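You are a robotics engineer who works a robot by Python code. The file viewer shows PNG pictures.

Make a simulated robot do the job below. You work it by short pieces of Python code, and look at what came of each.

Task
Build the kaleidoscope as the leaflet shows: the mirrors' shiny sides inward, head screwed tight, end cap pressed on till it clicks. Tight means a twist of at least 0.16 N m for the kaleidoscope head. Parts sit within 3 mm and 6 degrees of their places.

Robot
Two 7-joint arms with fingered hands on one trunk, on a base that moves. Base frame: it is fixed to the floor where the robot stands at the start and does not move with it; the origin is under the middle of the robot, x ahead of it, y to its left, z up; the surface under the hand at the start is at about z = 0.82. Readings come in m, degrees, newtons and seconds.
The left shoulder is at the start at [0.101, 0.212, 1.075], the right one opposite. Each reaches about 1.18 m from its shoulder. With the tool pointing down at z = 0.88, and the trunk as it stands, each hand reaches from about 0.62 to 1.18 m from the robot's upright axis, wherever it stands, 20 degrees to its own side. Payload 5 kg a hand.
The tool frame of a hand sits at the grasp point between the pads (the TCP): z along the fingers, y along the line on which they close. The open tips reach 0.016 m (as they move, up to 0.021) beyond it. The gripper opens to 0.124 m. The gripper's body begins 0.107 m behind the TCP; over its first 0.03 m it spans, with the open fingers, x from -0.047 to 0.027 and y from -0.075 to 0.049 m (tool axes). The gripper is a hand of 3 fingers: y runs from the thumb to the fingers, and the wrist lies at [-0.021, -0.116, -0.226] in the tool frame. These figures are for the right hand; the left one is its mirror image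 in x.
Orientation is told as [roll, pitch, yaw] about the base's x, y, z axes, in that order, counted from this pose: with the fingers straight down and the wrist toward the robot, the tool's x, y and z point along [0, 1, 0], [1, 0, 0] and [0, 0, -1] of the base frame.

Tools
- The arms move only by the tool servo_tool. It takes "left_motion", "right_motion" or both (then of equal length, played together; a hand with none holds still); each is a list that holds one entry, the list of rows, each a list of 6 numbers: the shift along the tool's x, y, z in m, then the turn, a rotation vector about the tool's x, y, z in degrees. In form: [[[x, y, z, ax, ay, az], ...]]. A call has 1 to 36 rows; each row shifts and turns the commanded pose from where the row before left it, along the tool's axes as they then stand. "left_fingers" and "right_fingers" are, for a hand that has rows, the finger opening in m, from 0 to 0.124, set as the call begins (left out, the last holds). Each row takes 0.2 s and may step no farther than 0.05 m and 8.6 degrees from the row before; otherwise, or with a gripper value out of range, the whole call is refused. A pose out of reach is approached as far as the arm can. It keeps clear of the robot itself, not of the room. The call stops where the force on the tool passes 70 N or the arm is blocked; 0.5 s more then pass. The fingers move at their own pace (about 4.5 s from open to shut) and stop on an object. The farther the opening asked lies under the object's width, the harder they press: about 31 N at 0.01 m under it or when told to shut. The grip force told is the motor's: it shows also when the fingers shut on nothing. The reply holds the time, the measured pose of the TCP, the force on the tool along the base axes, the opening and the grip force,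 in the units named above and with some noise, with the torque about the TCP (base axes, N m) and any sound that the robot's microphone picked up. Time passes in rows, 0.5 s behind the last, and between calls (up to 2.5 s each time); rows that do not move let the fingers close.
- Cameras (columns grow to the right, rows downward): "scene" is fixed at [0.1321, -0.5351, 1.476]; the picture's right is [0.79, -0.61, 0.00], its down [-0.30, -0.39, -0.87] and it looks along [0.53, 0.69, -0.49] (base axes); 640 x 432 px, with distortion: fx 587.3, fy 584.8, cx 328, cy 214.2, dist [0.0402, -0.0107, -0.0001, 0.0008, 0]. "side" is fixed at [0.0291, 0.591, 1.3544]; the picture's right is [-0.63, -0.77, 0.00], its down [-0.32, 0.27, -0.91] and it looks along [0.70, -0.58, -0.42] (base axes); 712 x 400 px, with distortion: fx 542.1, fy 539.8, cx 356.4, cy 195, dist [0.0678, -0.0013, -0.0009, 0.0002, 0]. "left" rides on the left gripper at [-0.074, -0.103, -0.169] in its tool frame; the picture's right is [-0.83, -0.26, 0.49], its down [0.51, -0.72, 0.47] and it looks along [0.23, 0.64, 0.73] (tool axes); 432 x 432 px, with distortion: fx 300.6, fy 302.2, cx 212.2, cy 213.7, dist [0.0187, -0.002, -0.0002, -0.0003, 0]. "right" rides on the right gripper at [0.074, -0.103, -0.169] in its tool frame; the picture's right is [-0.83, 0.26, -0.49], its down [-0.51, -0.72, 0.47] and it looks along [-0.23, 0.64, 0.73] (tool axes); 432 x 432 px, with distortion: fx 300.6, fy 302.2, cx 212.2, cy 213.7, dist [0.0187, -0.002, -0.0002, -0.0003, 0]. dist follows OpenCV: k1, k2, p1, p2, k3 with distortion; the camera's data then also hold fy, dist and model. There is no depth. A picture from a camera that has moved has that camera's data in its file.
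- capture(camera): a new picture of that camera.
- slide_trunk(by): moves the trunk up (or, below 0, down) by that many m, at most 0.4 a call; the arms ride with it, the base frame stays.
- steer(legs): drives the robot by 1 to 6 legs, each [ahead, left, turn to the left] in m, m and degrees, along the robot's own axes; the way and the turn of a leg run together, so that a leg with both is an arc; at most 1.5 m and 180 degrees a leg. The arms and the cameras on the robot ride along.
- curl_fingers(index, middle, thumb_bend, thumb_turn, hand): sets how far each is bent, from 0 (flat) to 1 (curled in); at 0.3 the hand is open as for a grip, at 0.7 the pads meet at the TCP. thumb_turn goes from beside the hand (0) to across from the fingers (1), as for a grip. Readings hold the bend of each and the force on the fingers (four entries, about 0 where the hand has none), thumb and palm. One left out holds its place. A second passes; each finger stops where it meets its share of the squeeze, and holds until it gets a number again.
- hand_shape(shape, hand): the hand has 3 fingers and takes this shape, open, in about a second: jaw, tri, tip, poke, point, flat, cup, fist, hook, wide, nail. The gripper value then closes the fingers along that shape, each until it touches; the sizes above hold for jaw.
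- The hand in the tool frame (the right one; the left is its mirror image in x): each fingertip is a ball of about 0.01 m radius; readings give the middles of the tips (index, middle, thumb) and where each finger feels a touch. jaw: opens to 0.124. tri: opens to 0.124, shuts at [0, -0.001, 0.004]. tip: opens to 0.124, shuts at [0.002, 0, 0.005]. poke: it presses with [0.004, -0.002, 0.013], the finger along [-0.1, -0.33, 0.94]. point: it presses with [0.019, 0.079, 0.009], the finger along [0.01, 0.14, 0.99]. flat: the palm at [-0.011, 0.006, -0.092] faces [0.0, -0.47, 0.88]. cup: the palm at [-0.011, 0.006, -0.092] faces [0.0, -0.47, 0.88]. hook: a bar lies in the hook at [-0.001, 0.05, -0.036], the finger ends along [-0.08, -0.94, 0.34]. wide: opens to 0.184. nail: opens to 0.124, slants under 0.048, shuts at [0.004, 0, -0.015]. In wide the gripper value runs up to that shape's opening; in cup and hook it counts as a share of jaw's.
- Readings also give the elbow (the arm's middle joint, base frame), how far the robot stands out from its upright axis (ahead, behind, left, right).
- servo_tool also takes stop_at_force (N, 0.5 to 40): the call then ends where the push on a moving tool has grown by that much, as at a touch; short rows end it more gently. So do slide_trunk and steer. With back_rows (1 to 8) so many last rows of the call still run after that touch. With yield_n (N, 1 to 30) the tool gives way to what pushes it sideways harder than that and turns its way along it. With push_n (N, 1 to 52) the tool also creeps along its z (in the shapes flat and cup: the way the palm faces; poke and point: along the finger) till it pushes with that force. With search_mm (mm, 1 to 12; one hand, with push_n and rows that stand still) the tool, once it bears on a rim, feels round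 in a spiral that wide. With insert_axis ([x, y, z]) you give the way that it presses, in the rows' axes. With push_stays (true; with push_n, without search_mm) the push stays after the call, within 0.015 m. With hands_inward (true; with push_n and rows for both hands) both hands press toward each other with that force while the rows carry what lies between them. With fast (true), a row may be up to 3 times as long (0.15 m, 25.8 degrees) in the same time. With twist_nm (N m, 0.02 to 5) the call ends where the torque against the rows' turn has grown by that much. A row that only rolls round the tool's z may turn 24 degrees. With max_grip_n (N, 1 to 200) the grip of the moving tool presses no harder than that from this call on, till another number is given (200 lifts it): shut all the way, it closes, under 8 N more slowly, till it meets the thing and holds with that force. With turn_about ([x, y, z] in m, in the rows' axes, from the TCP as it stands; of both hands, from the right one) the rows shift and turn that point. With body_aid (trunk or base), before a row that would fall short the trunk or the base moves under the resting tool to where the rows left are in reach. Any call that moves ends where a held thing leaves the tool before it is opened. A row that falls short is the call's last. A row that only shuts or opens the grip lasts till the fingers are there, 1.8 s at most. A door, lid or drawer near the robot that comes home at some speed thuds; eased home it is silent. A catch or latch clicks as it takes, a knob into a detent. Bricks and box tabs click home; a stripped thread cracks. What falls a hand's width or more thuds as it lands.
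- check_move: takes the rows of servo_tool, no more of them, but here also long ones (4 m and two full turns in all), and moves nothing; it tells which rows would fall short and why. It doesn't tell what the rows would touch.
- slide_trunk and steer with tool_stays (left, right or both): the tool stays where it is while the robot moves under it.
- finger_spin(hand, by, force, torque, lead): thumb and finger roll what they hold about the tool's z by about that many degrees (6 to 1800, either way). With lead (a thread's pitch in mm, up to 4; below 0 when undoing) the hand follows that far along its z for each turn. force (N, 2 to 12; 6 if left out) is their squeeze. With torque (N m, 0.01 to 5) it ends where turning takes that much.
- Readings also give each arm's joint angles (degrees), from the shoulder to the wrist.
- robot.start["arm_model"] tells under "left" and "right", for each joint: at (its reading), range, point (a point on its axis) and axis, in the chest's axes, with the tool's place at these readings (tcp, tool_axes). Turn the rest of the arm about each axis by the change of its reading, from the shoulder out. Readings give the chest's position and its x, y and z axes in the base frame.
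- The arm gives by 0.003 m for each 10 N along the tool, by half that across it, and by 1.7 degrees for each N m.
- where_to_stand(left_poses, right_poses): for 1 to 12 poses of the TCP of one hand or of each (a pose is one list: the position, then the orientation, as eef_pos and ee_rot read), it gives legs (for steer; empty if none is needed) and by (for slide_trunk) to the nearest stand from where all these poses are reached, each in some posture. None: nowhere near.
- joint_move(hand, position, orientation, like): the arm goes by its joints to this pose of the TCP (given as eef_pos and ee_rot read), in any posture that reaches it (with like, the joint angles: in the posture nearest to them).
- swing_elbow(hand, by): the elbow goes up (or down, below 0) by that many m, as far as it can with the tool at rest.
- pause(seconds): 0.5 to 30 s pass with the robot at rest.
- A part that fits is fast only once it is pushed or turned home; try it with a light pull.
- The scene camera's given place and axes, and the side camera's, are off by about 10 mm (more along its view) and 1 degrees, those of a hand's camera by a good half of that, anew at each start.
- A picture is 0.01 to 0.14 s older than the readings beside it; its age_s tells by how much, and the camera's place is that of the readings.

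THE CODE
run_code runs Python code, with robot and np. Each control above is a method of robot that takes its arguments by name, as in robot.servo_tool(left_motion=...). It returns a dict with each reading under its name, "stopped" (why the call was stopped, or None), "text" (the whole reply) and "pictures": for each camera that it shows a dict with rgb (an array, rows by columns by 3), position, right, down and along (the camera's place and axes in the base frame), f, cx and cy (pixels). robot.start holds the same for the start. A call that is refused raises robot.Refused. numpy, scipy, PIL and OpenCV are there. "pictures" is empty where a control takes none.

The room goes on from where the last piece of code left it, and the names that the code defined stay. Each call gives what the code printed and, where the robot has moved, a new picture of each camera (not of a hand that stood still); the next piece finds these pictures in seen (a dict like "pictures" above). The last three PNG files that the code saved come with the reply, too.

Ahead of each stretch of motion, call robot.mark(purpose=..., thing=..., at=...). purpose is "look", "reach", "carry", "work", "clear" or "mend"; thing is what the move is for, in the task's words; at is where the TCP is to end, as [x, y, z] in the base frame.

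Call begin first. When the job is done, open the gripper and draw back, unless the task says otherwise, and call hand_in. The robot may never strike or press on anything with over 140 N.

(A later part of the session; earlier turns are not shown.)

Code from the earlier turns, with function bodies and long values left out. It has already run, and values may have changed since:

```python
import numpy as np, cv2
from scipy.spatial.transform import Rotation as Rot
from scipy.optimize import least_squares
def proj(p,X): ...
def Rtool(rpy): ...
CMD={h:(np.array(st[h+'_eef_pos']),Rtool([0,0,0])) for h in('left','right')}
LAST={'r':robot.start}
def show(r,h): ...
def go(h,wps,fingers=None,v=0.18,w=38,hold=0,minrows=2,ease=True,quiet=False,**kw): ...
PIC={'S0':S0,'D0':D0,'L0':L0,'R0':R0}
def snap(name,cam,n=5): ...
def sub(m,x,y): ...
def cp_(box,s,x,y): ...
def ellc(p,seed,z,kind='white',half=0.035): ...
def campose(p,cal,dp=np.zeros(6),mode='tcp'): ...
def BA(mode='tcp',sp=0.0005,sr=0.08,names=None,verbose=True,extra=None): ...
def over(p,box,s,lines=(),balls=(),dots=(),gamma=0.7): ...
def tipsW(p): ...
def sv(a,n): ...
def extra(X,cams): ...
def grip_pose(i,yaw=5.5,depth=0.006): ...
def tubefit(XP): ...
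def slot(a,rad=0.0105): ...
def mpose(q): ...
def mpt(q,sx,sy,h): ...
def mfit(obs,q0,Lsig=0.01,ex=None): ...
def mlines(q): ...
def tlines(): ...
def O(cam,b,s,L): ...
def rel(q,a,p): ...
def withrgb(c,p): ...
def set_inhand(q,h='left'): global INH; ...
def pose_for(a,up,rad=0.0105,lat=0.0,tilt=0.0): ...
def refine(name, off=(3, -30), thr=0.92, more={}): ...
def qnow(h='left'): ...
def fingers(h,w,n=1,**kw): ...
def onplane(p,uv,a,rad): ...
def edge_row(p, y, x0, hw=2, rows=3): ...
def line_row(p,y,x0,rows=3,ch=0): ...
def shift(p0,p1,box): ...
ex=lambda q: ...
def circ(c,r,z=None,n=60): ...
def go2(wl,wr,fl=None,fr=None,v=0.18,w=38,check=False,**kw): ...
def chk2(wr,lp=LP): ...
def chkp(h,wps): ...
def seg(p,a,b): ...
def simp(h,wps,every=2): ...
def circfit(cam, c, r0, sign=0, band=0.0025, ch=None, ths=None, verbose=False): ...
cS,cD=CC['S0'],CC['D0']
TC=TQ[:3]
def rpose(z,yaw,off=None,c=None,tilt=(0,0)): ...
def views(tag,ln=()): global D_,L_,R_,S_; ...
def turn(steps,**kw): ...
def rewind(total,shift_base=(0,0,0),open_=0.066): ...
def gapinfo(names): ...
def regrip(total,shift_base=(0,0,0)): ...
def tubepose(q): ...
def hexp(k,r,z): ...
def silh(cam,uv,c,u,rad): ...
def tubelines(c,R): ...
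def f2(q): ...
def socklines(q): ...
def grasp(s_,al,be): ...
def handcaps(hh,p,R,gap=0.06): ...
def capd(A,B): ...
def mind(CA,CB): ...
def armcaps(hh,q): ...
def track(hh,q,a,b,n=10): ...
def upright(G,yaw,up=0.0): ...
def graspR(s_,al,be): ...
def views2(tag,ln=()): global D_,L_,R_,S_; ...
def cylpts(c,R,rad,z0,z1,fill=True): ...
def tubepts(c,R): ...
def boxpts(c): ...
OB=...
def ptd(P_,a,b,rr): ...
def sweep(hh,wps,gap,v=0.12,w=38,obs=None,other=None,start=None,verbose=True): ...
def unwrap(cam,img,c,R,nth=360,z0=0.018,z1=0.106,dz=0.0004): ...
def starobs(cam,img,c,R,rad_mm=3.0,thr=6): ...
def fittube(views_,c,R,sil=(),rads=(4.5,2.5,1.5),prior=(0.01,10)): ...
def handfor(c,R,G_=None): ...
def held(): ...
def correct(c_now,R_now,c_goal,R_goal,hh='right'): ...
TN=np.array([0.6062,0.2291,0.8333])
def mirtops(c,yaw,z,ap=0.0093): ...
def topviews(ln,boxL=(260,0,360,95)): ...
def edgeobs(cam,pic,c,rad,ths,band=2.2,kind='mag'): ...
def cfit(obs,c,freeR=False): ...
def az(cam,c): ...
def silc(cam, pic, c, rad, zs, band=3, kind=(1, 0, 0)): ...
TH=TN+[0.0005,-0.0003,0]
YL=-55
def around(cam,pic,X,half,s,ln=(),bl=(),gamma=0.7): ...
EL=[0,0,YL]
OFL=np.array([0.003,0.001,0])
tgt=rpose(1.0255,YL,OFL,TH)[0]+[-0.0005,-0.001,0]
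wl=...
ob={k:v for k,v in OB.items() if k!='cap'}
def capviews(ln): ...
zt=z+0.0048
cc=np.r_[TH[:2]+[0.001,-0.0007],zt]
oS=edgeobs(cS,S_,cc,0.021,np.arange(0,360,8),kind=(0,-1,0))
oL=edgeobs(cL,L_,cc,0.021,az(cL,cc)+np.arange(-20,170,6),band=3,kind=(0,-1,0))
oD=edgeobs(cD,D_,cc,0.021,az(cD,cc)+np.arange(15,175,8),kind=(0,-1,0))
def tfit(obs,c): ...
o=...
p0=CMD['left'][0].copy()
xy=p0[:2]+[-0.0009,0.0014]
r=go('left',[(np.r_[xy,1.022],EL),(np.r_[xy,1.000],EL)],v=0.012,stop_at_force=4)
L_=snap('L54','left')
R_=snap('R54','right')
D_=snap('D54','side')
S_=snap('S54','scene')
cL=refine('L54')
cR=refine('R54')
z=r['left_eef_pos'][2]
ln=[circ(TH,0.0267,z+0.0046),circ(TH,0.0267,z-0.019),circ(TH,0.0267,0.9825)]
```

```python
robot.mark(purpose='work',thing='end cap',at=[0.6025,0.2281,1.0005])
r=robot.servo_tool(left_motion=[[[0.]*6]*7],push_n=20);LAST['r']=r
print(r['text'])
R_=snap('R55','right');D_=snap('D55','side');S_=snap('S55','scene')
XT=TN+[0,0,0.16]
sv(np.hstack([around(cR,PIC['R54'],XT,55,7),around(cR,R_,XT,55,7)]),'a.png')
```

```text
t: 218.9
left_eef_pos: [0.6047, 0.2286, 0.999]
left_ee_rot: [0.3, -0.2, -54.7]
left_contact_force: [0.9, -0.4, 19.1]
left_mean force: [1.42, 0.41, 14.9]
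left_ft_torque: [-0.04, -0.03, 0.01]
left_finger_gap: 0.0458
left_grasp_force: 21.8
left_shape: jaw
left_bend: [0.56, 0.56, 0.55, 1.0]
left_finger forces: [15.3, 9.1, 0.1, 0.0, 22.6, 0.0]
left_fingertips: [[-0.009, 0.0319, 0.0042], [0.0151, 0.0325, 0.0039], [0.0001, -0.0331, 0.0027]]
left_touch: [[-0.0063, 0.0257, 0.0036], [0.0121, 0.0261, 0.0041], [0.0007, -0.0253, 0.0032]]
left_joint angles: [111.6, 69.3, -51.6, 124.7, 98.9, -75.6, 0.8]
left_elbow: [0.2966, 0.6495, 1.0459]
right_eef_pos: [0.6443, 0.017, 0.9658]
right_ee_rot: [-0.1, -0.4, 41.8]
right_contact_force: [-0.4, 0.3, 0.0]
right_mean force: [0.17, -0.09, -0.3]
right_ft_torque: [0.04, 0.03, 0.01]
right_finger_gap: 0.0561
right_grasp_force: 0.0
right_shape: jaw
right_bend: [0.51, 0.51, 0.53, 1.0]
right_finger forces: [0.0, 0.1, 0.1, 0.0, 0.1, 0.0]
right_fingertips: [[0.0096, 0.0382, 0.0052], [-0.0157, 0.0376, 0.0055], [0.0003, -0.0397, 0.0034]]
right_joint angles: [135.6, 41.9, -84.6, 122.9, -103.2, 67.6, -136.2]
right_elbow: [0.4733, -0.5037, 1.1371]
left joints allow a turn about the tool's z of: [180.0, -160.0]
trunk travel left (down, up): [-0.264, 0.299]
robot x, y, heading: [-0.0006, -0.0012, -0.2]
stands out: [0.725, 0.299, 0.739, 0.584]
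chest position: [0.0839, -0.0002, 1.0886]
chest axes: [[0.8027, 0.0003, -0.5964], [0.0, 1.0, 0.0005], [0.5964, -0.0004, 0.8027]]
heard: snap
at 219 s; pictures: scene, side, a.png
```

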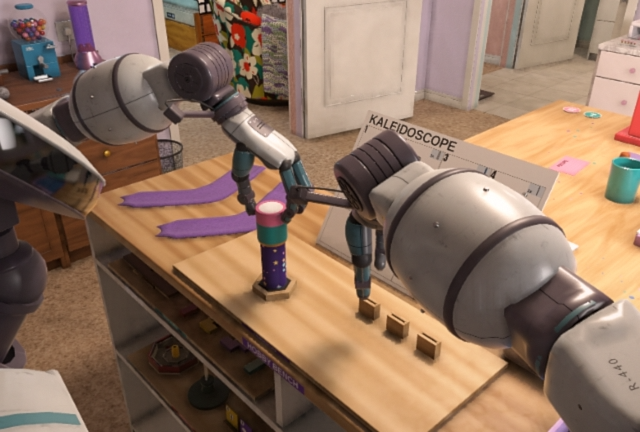

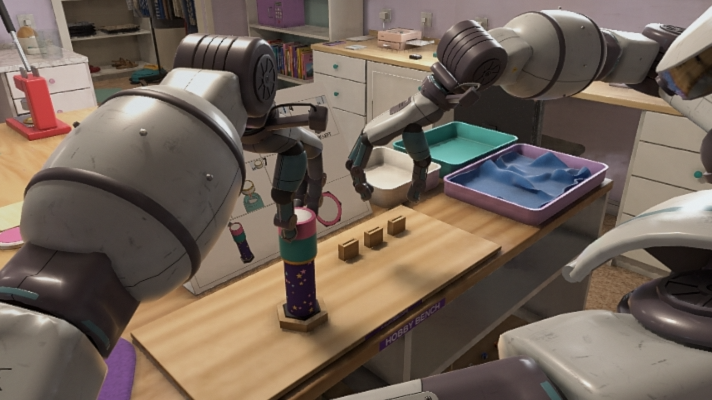

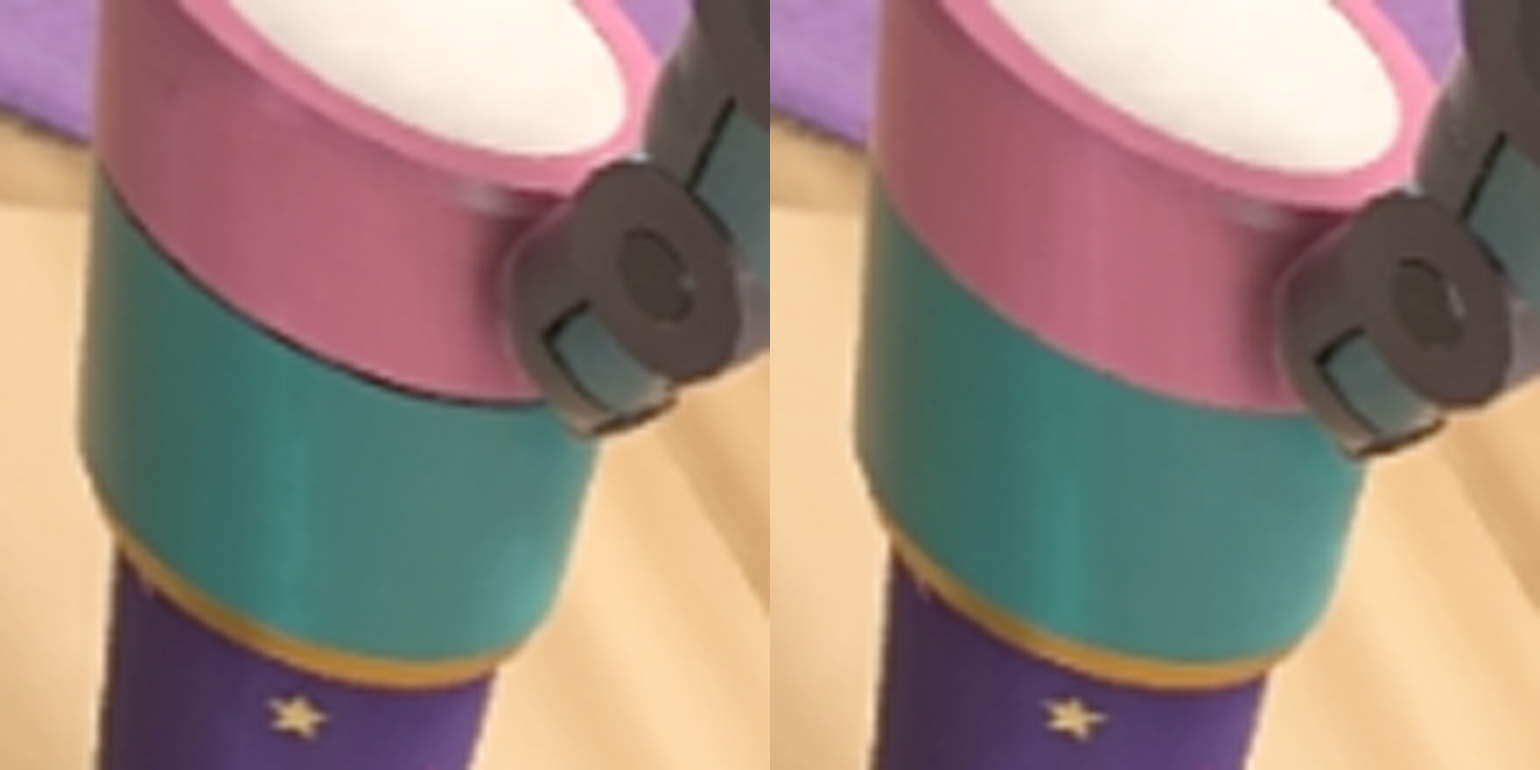

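```python
r=robot.servo_tool(left_motion=[[[0,0,-0.00225,0,0,0]]*4+[[0.]*6]*3]);LAST['r']=r
CMD['left']=(np.array(r['left_eef_pos']),Rtool(r['left_ee_rot']));show(r,'left')
R_=snap('R56','right');D_=snap('D56','side');S_=snap('S56','scene')
sv(np.hstack([over(withrgb(cR,PIC[k]),(0,0,130,195),5) for k in('R55','R56')]),'a.png')
```

```text
t 220.4 stopped None | pos [0.6035, 0.2278, 1.0011] rot [0.1, 0.0, -54.6] F [1.3, 0.4, 2.8] T [-0.02, -0.06, 0.01] gap 0.0455 grip 22.3
   cmd [0.6035 0.2278 1.0011] [  0.1   0.  -54.6] q [111.7, 69.1, -51.4, 124.7, 99.1, -76.1, 1.0] elbow [0.2976, 0.6501, 1.0446] chest [0.0859, -0.0006, 1.0866]
   tips [[-0.009, 0.0319, 0.0042], [0.0151, 0.0325, 0.0039], [0.0001, -0.0331, 0.0027]] ff [14.6, 8.2, 0.0, 0.1, 21.0, 0.0]
    {'left_mean force': [1.35, -0.22, 3.31], 'left_touch': [[-0.007, 0.0264, 0.0043], [0.0116, 0.026, 0.0043], [0.0008, -0.0266, 0.0027]], 'right_mean force': [-0.16, 0.17, -0.06], "left joints allow a turn about the tool's z of": [180.0, -160.0]}
at 220 s; pictures: scene, side, a.png
```

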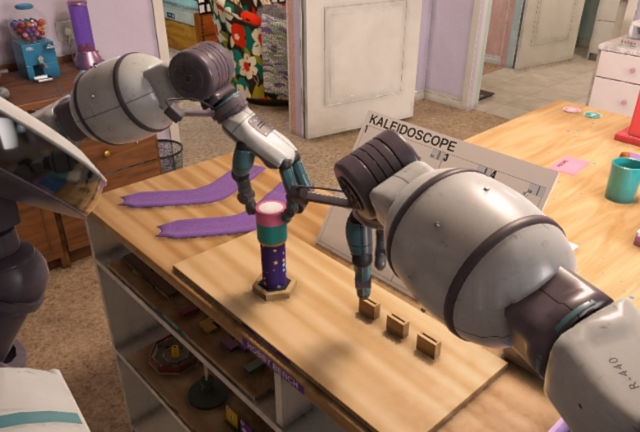

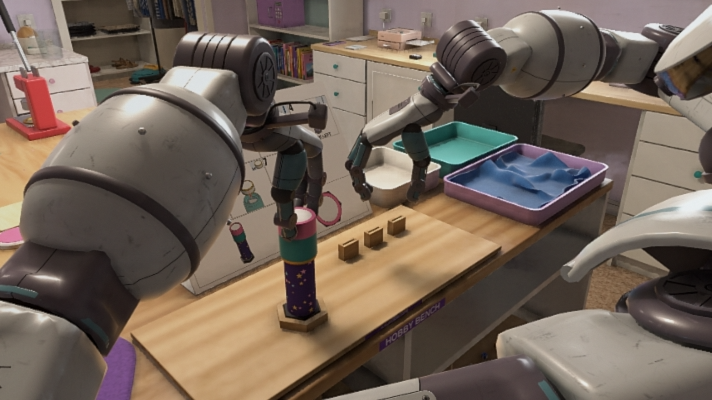

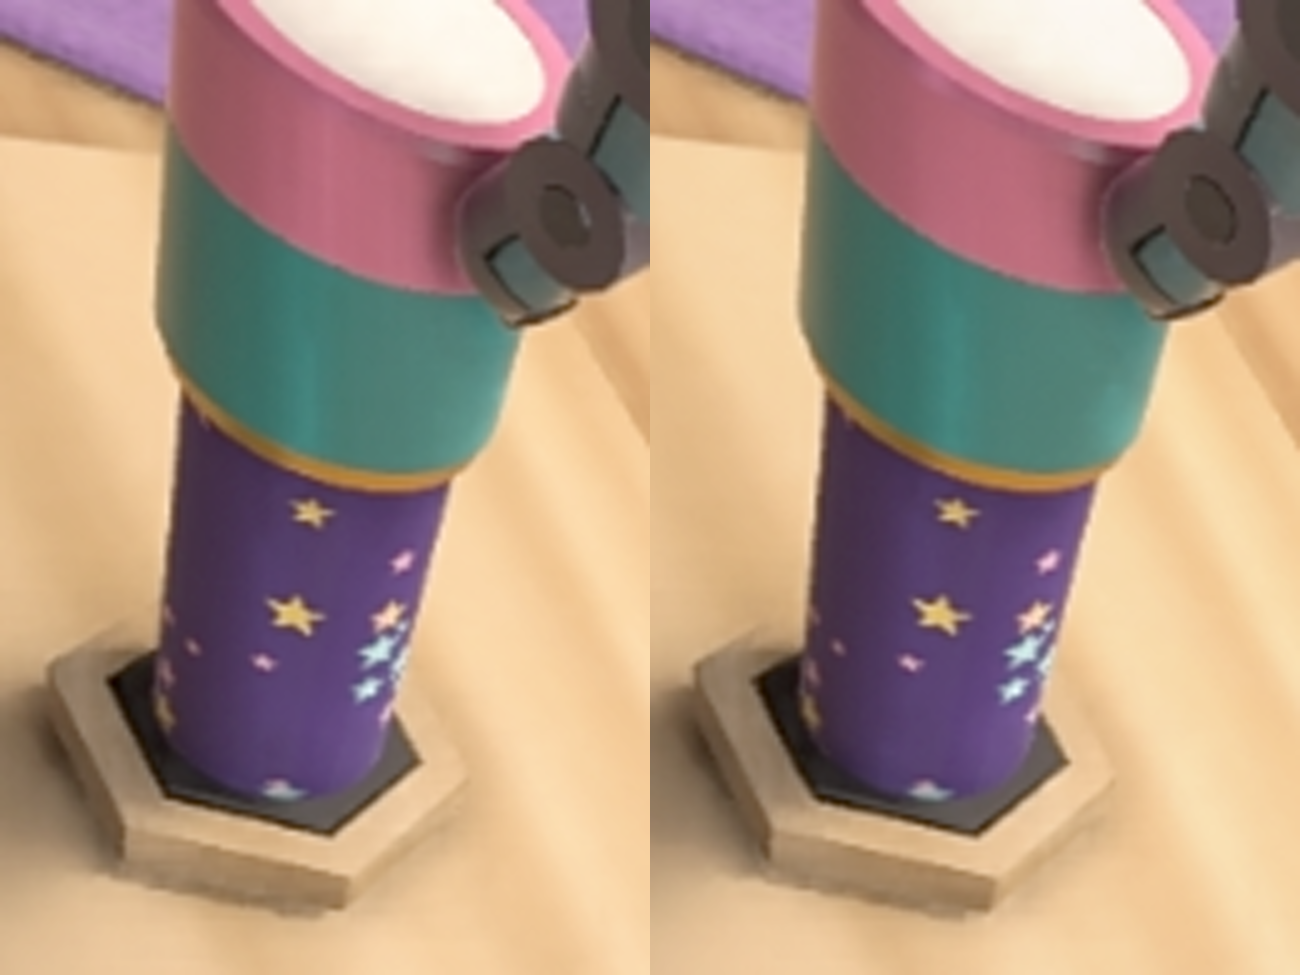

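```python
r=robot.servo_tool(left_motion=[[[0,0,-0.0018,0,0,0]]*3+[[0.]*6]*3]);LAST['r']=r
CMD['left']=(np.array(r['left_eef_pos']),Rtool(r['left_ee_rot']));show(r,'left')
R_=snap('R57','right');D_=snap('D57','side');S_=snap('S57','scene')
sv(np.hstack([over(withrgb(cR,PIC[k]),(0,0,130,195),5) for k in('R56','R57')]),'a.png')
```

```text
t 221.7 stopped None | pos [0.6031, 0.2277, 1.0034] rot [0.3, 0.0, -54.8] F [0.2, 0.0, -2.4] T [-0.05, -0.01, 0.0] gap 0.0449 grip 21.8
   cmd [0.6031 0.2277 1.0034] [  0.3  -0.  -54.8] q [111.9, 68.9, -51.2, 124.5, 99.3, -76.5, 1.1] elbow [0.2998, 0.6513, 1.0468] chest [0.0862, -0.0005, 1.0866]
   tips [[-0.008, 0.0322, 0.0047], [0.016, 0.0317, 0.0048], [0.0001, -0.0331, 0.0027]] ff [12.9, 7.1, 0.0, 0.1, 19.0, 0.0]
    {'left_mean force': [-0.09, -0.2, -2.58], 'left_touch': [[-0.0063, 0.0259, 0.005], [0.0122, 0.026, 0.0048], [0.0009, -0.0265, 0.0033]], 'right_mean force': [-0.01, -0.11, 0.26], "left joints allow a turn about the tool's z of": [180.0, -160.0]}
at 222 s; pictures: scene, left, side, a.png
```

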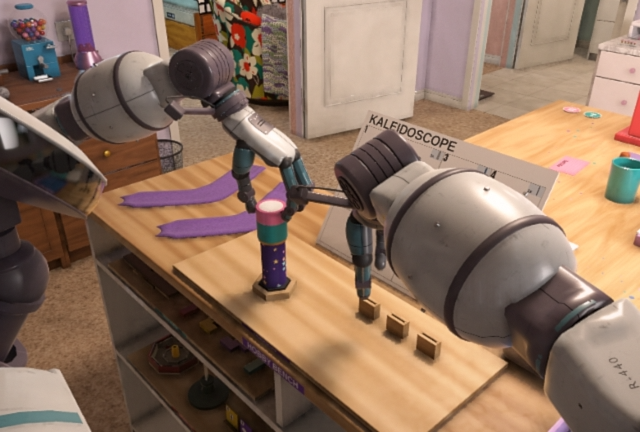

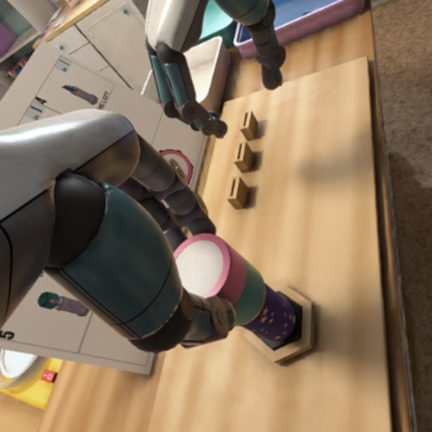

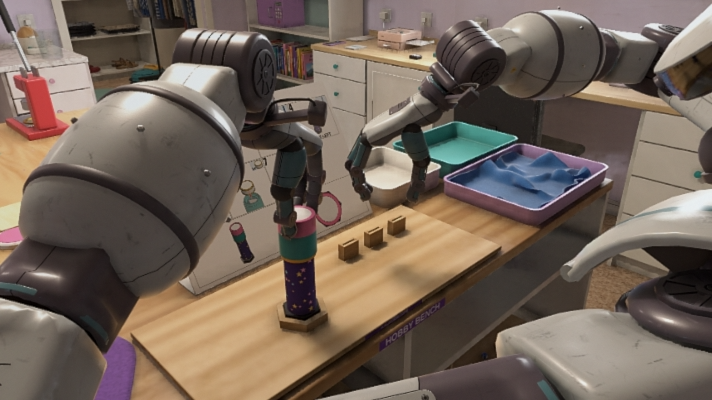

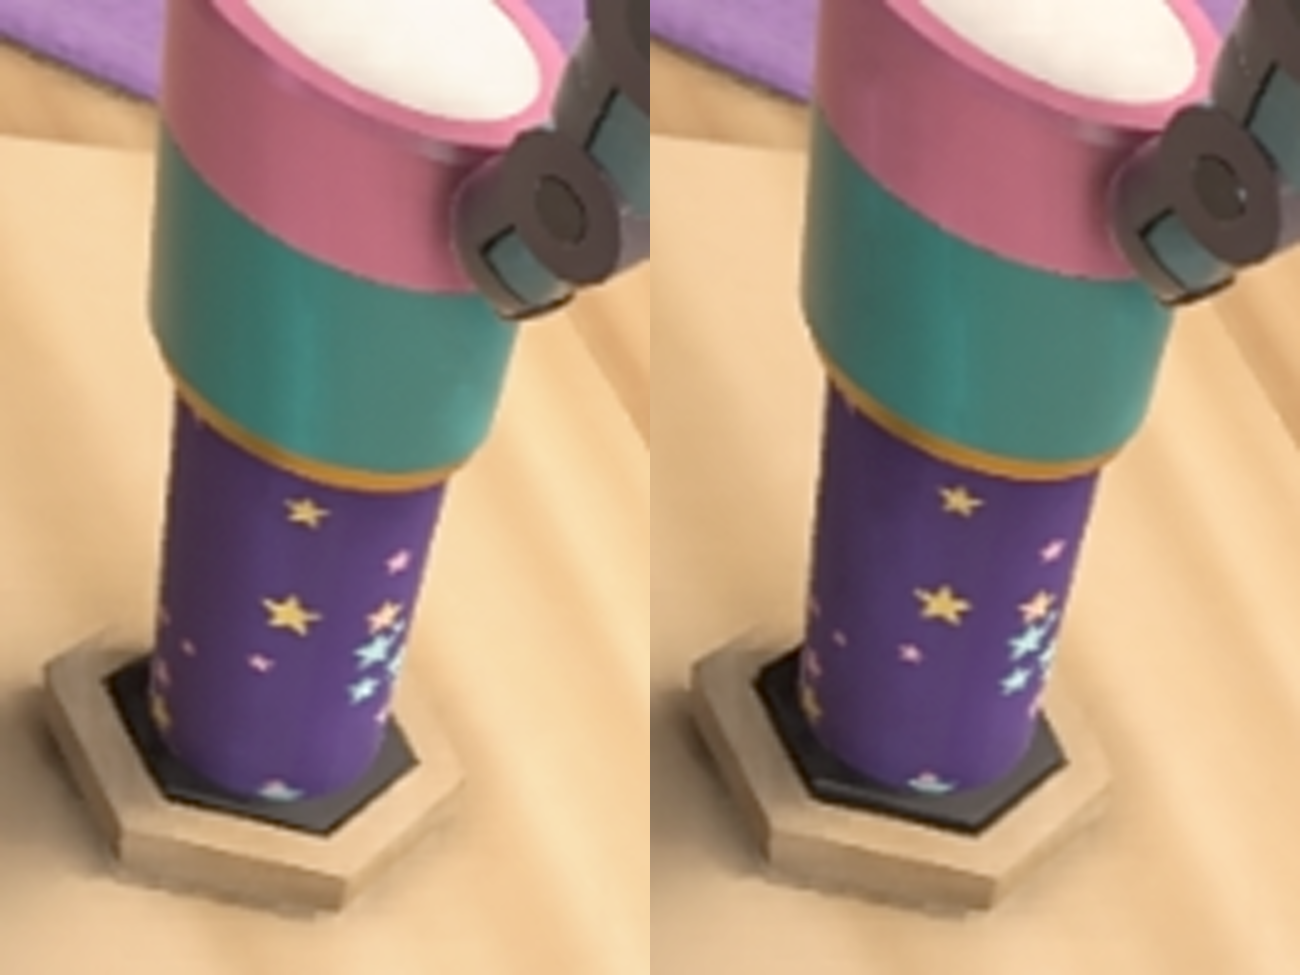

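```python
r=robot.servo_tool(left_motion=[[[0,0,0.0015,0,0,0]]*3+[[0.]*6]*2]);LAST['r']=r
CMD['left']=(np.array(r['left_eef_pos']),Rtool(r['left_ee_rot']));show(r,'left')
assert r['left_mean force'][2]>-1.5
p0=CMD['left'][0].copy()
OB['tube']=np.vstack([tubepts(TN,np.eye(3)),cylpts(TN,np.eye(3),0.0267,0.15,0.173)]);OB.pop('cap',None)
wl=[(p0+[0,0,0.04],EL),(p0+[-0.003,0.025,0.07],EL),([0.585,0.41,1.08],EL)]
o=sweep('left',wl,0.078)
robot.mark(purpose='clear',thing='end cap',at=wl[-1][0])
r=fingers('left',0.082)
assert r['left_finger_gap']>0.072 and max(r['left_finger forces'])<0.6
r=go('left',wl,v=0.13)
L_=snap('L58','left');R_=snap('R58','right');D_=snap('D58','side');S_=snap('S58','scene')
cL=refine('L58');cR=refine('R58')
c2,R2=fittube([(cL,L_),(cD,D_),(cS,S_)],TN,Rot.from_euler('z',4,degrees=True).as_matrix());print(c2,Rot.from_matrix(R2).as_euler('xyz',degrees=True))
XM=TN+[0,0,0.09]
sv(np.hstack([around(cL,L_,XM,90,4),around(cR,R_,XM,90,4),around(cD,D_,XM,72,5)]),'a.png')
sv(np.vstack([np.hstack([PIC['S0']['rgb'],S_['rgb']]),np.hstack([PIC['D0']['rgb'][:,:640],D_['rgb'][:,:640]])]),'b.png')
```

```text
t 222.8 stopped None | pos [0.6029, 0.2288, 1.0007] rot [0.3, -0.1, -54.8] F [0.9, 0.0, 0.2] T [-0.04, -0.02, 0.01] gap 0.0449 grip 21.9
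   cmd [0.6029 0.2288 1.0007] [  0.3  -0.1 -54.8] q [111.6, 69.1, -51.2, 124.6, 99.2, -76.2, 0.9] elbow [0.2968, 0.6496, 1.0469] chest [0.0861, -0.0006, 1.0866]
   tips [[-0.008, 0.0322, 0.0047], [0.016, 0.0317, 0.0048], [0.0001, -0.0331, 0.0027]] ff [13.2, 7.3, 0.0, 0.1, 19.0, 0.1]
    {'left_mean force': [0.45, -0.59, 0.08], 'left_touch': [[-0.007, 0.0257, 0.0048], [0.0121, 0.0265, 0.0051], [0.0014, -0.0257, 0.0032]], 'right_mean force': [-0.04, -0.03, -0.17], "left joints allow a turn about the tool's z of": [180.0, -160.0]}
[(0.009, 'index', 'tube'), (0.016, 'index', 'tube'), (0.032, 'index', 'tube'), (0.047, 'index', 'tube'), (0.05, 'index', 'tube'), (0.052, 'index', 'tube'), (0.055, 'index', 'tube'), (0.065, 'index', 'tube'), (0.08, 'index', 'tube'), (0.102, 'index', 'tube'), (0.117, 'index', 'tube')] 
MIN (0.009, 'index', 'tube')
t 224.4 stopped None | pos [0.6027, 0.229, 1.0004] rot [0.3, 0.0, -54.8] F [-0.4, 0.1, 0.2] T [0.01, 0.01, -0.05] gap 0.0799 grip 0.1
   cmd [0.6029 0.2288 1.0007] [  0.3  -0.1 -54.8] q [111.6, 69.1, -51.2, 124.6, 99.2, -76.3, 1.0] elbow [0.2968, 0.6496, 1.0469] chest [0.0861, -0.0005, 1.0866]
   tips [[-0.0089, 0.0499, 0.0046], [0.0163, 0.0504, 0.0049], [0.0001, -0.0519, 0.0033]] ff [0.0, 0.1, 0.0, 0.0, 0.1, 0.0]
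    {'left_mean force': [0.47, -0.36, 0.49], 'right_mean force': [-0.02, 0.0, 0.17], "left joints allow a turn about the tool's z of": [180.0, -160.0]}
t 227.1 stopped None | pos [0.5861, 0.4099, 1.0807] rot [-0.1, 0.1, -54.6] F [0.3, -0.3, 0.3] T [0.0, 0.0, 0.01] gap 0.0804 grip 0.1
   cmd [0.585 0.41  1.08 ] [  0.   0. -55.] q [113.3, 82.3, -45.0, 111.3, 114.8, -85.6, -20.3] elbow [0.1929, 0.6815, 1.0793] chest [0.0861, -0.0005, 1.0864]
   tips [[-0.0086, 0.0516, 0.0046], [0.0163, 0.0511, 0.0049], [0.0001, -0.0519, 0.0033]] ff [0.1, 0.0, 0.1, 0.1, 0.0, 0.0]
    {"left joints allow a turn about the tool's z of": [70.0, -90.0]}
L58 7 dp [-0.75 -0.59  0.05] [-0.02  0.01 -0.09] max res 1.2
R58 10 dp [-0.2   0.02  0.71] [ 0.15 -0.01  0.  ] max res 1.9
n 25 [8, 14, 3] inl 1.0 d [ 0.1 -0.4  0.6] [ 0.3 -0.1  0. ] sd [0.52 0.46 0.28 0.31 0.35 0.82]
[0.6063 0.2287 0.8339] [ 0.3004 -0.1389  4.0067]
at 227 s; pictures: scene, left, side, b.png
```

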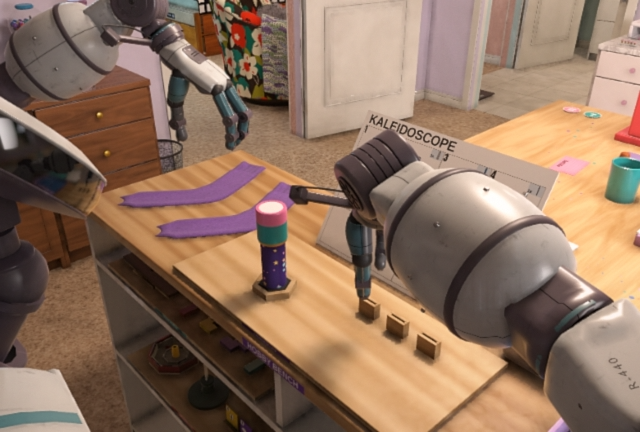

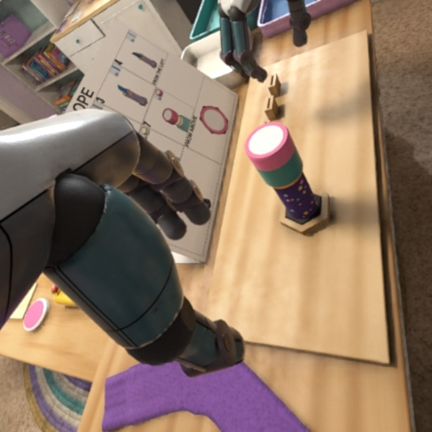

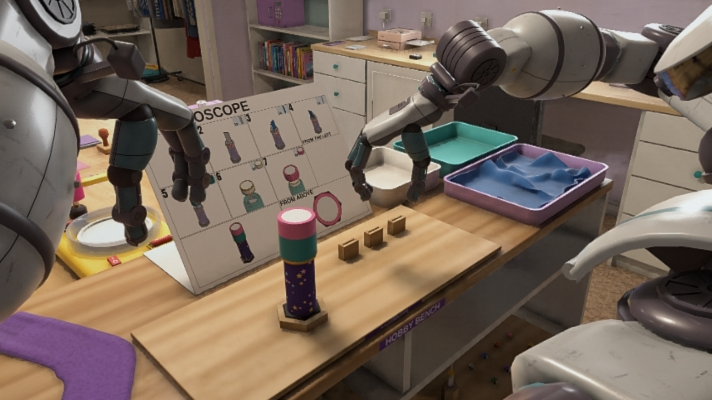

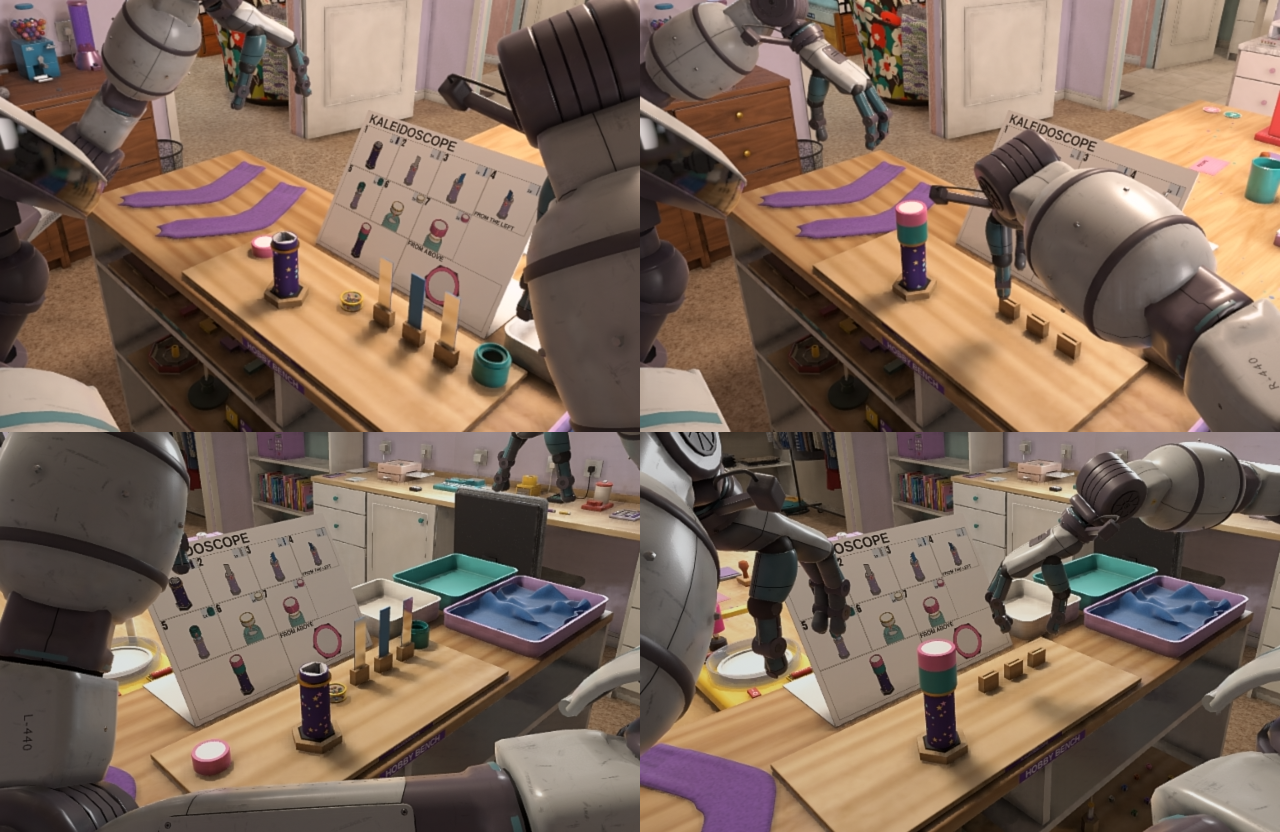

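```python
sv(np.hstack([around(cL,L_,XM,72,5),around(cR,R_,XM,90,4),around(cD,D_,XM,72,5)]),'final.png')
print('board shift',np.linalg.norm(c2[:2]-TC[:2]))
for hh in('left','right'):
    print(hh,min(round(float(ptd(OB['tube'],*c_)),3) for c_ in handcaps(hh,*CMD[hh],LAST['r'][hh+'_finger_gap']).values()))
```

```text
board shift 0.03236642563382386
left 0.116
right 0.142
at 227 s; pictures: none, as the robot has not moved
```

```python
sv(np.hstack([around(cL,L_,XM,72,4),around(cR,R_,XM,96,3),around(cD,D_,XM,72,4)]),'a.png')
```

```text
at 227 s; pictures: a.png
```

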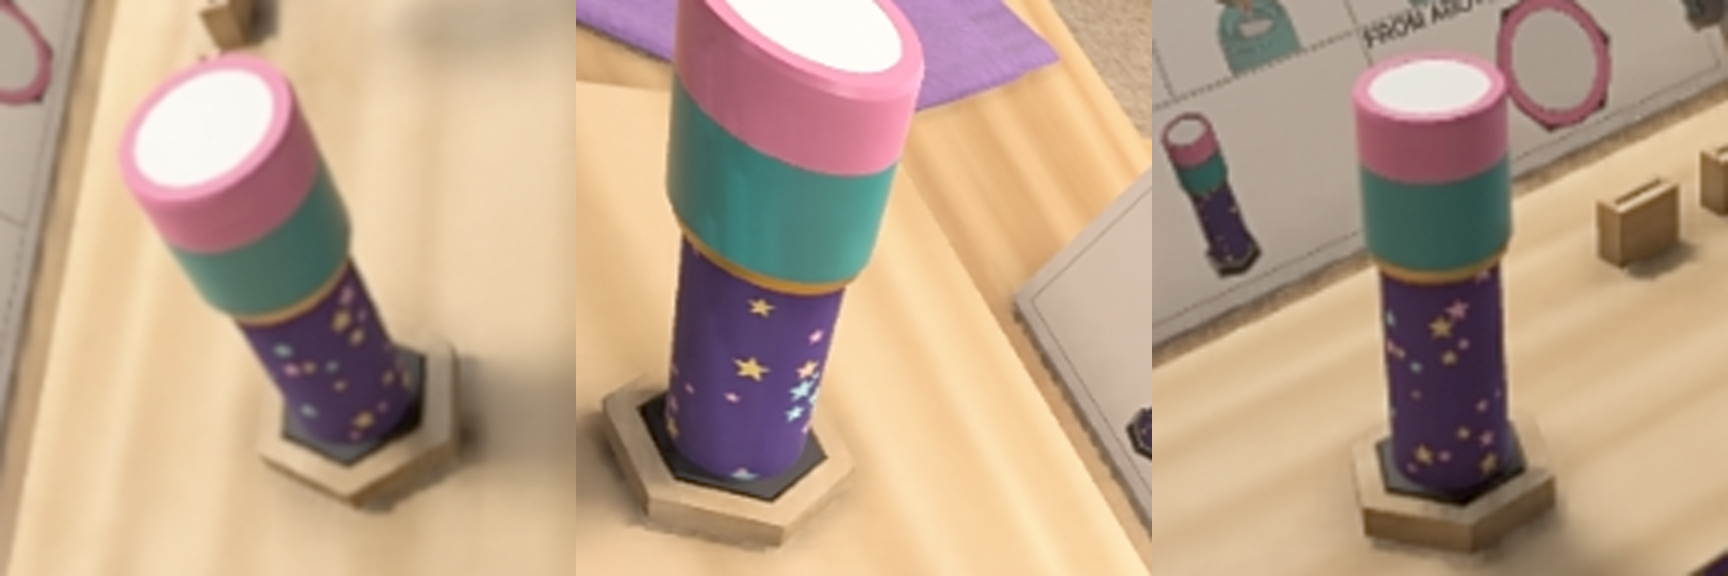

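Request:
hand_in()

```text
Handed in.
```

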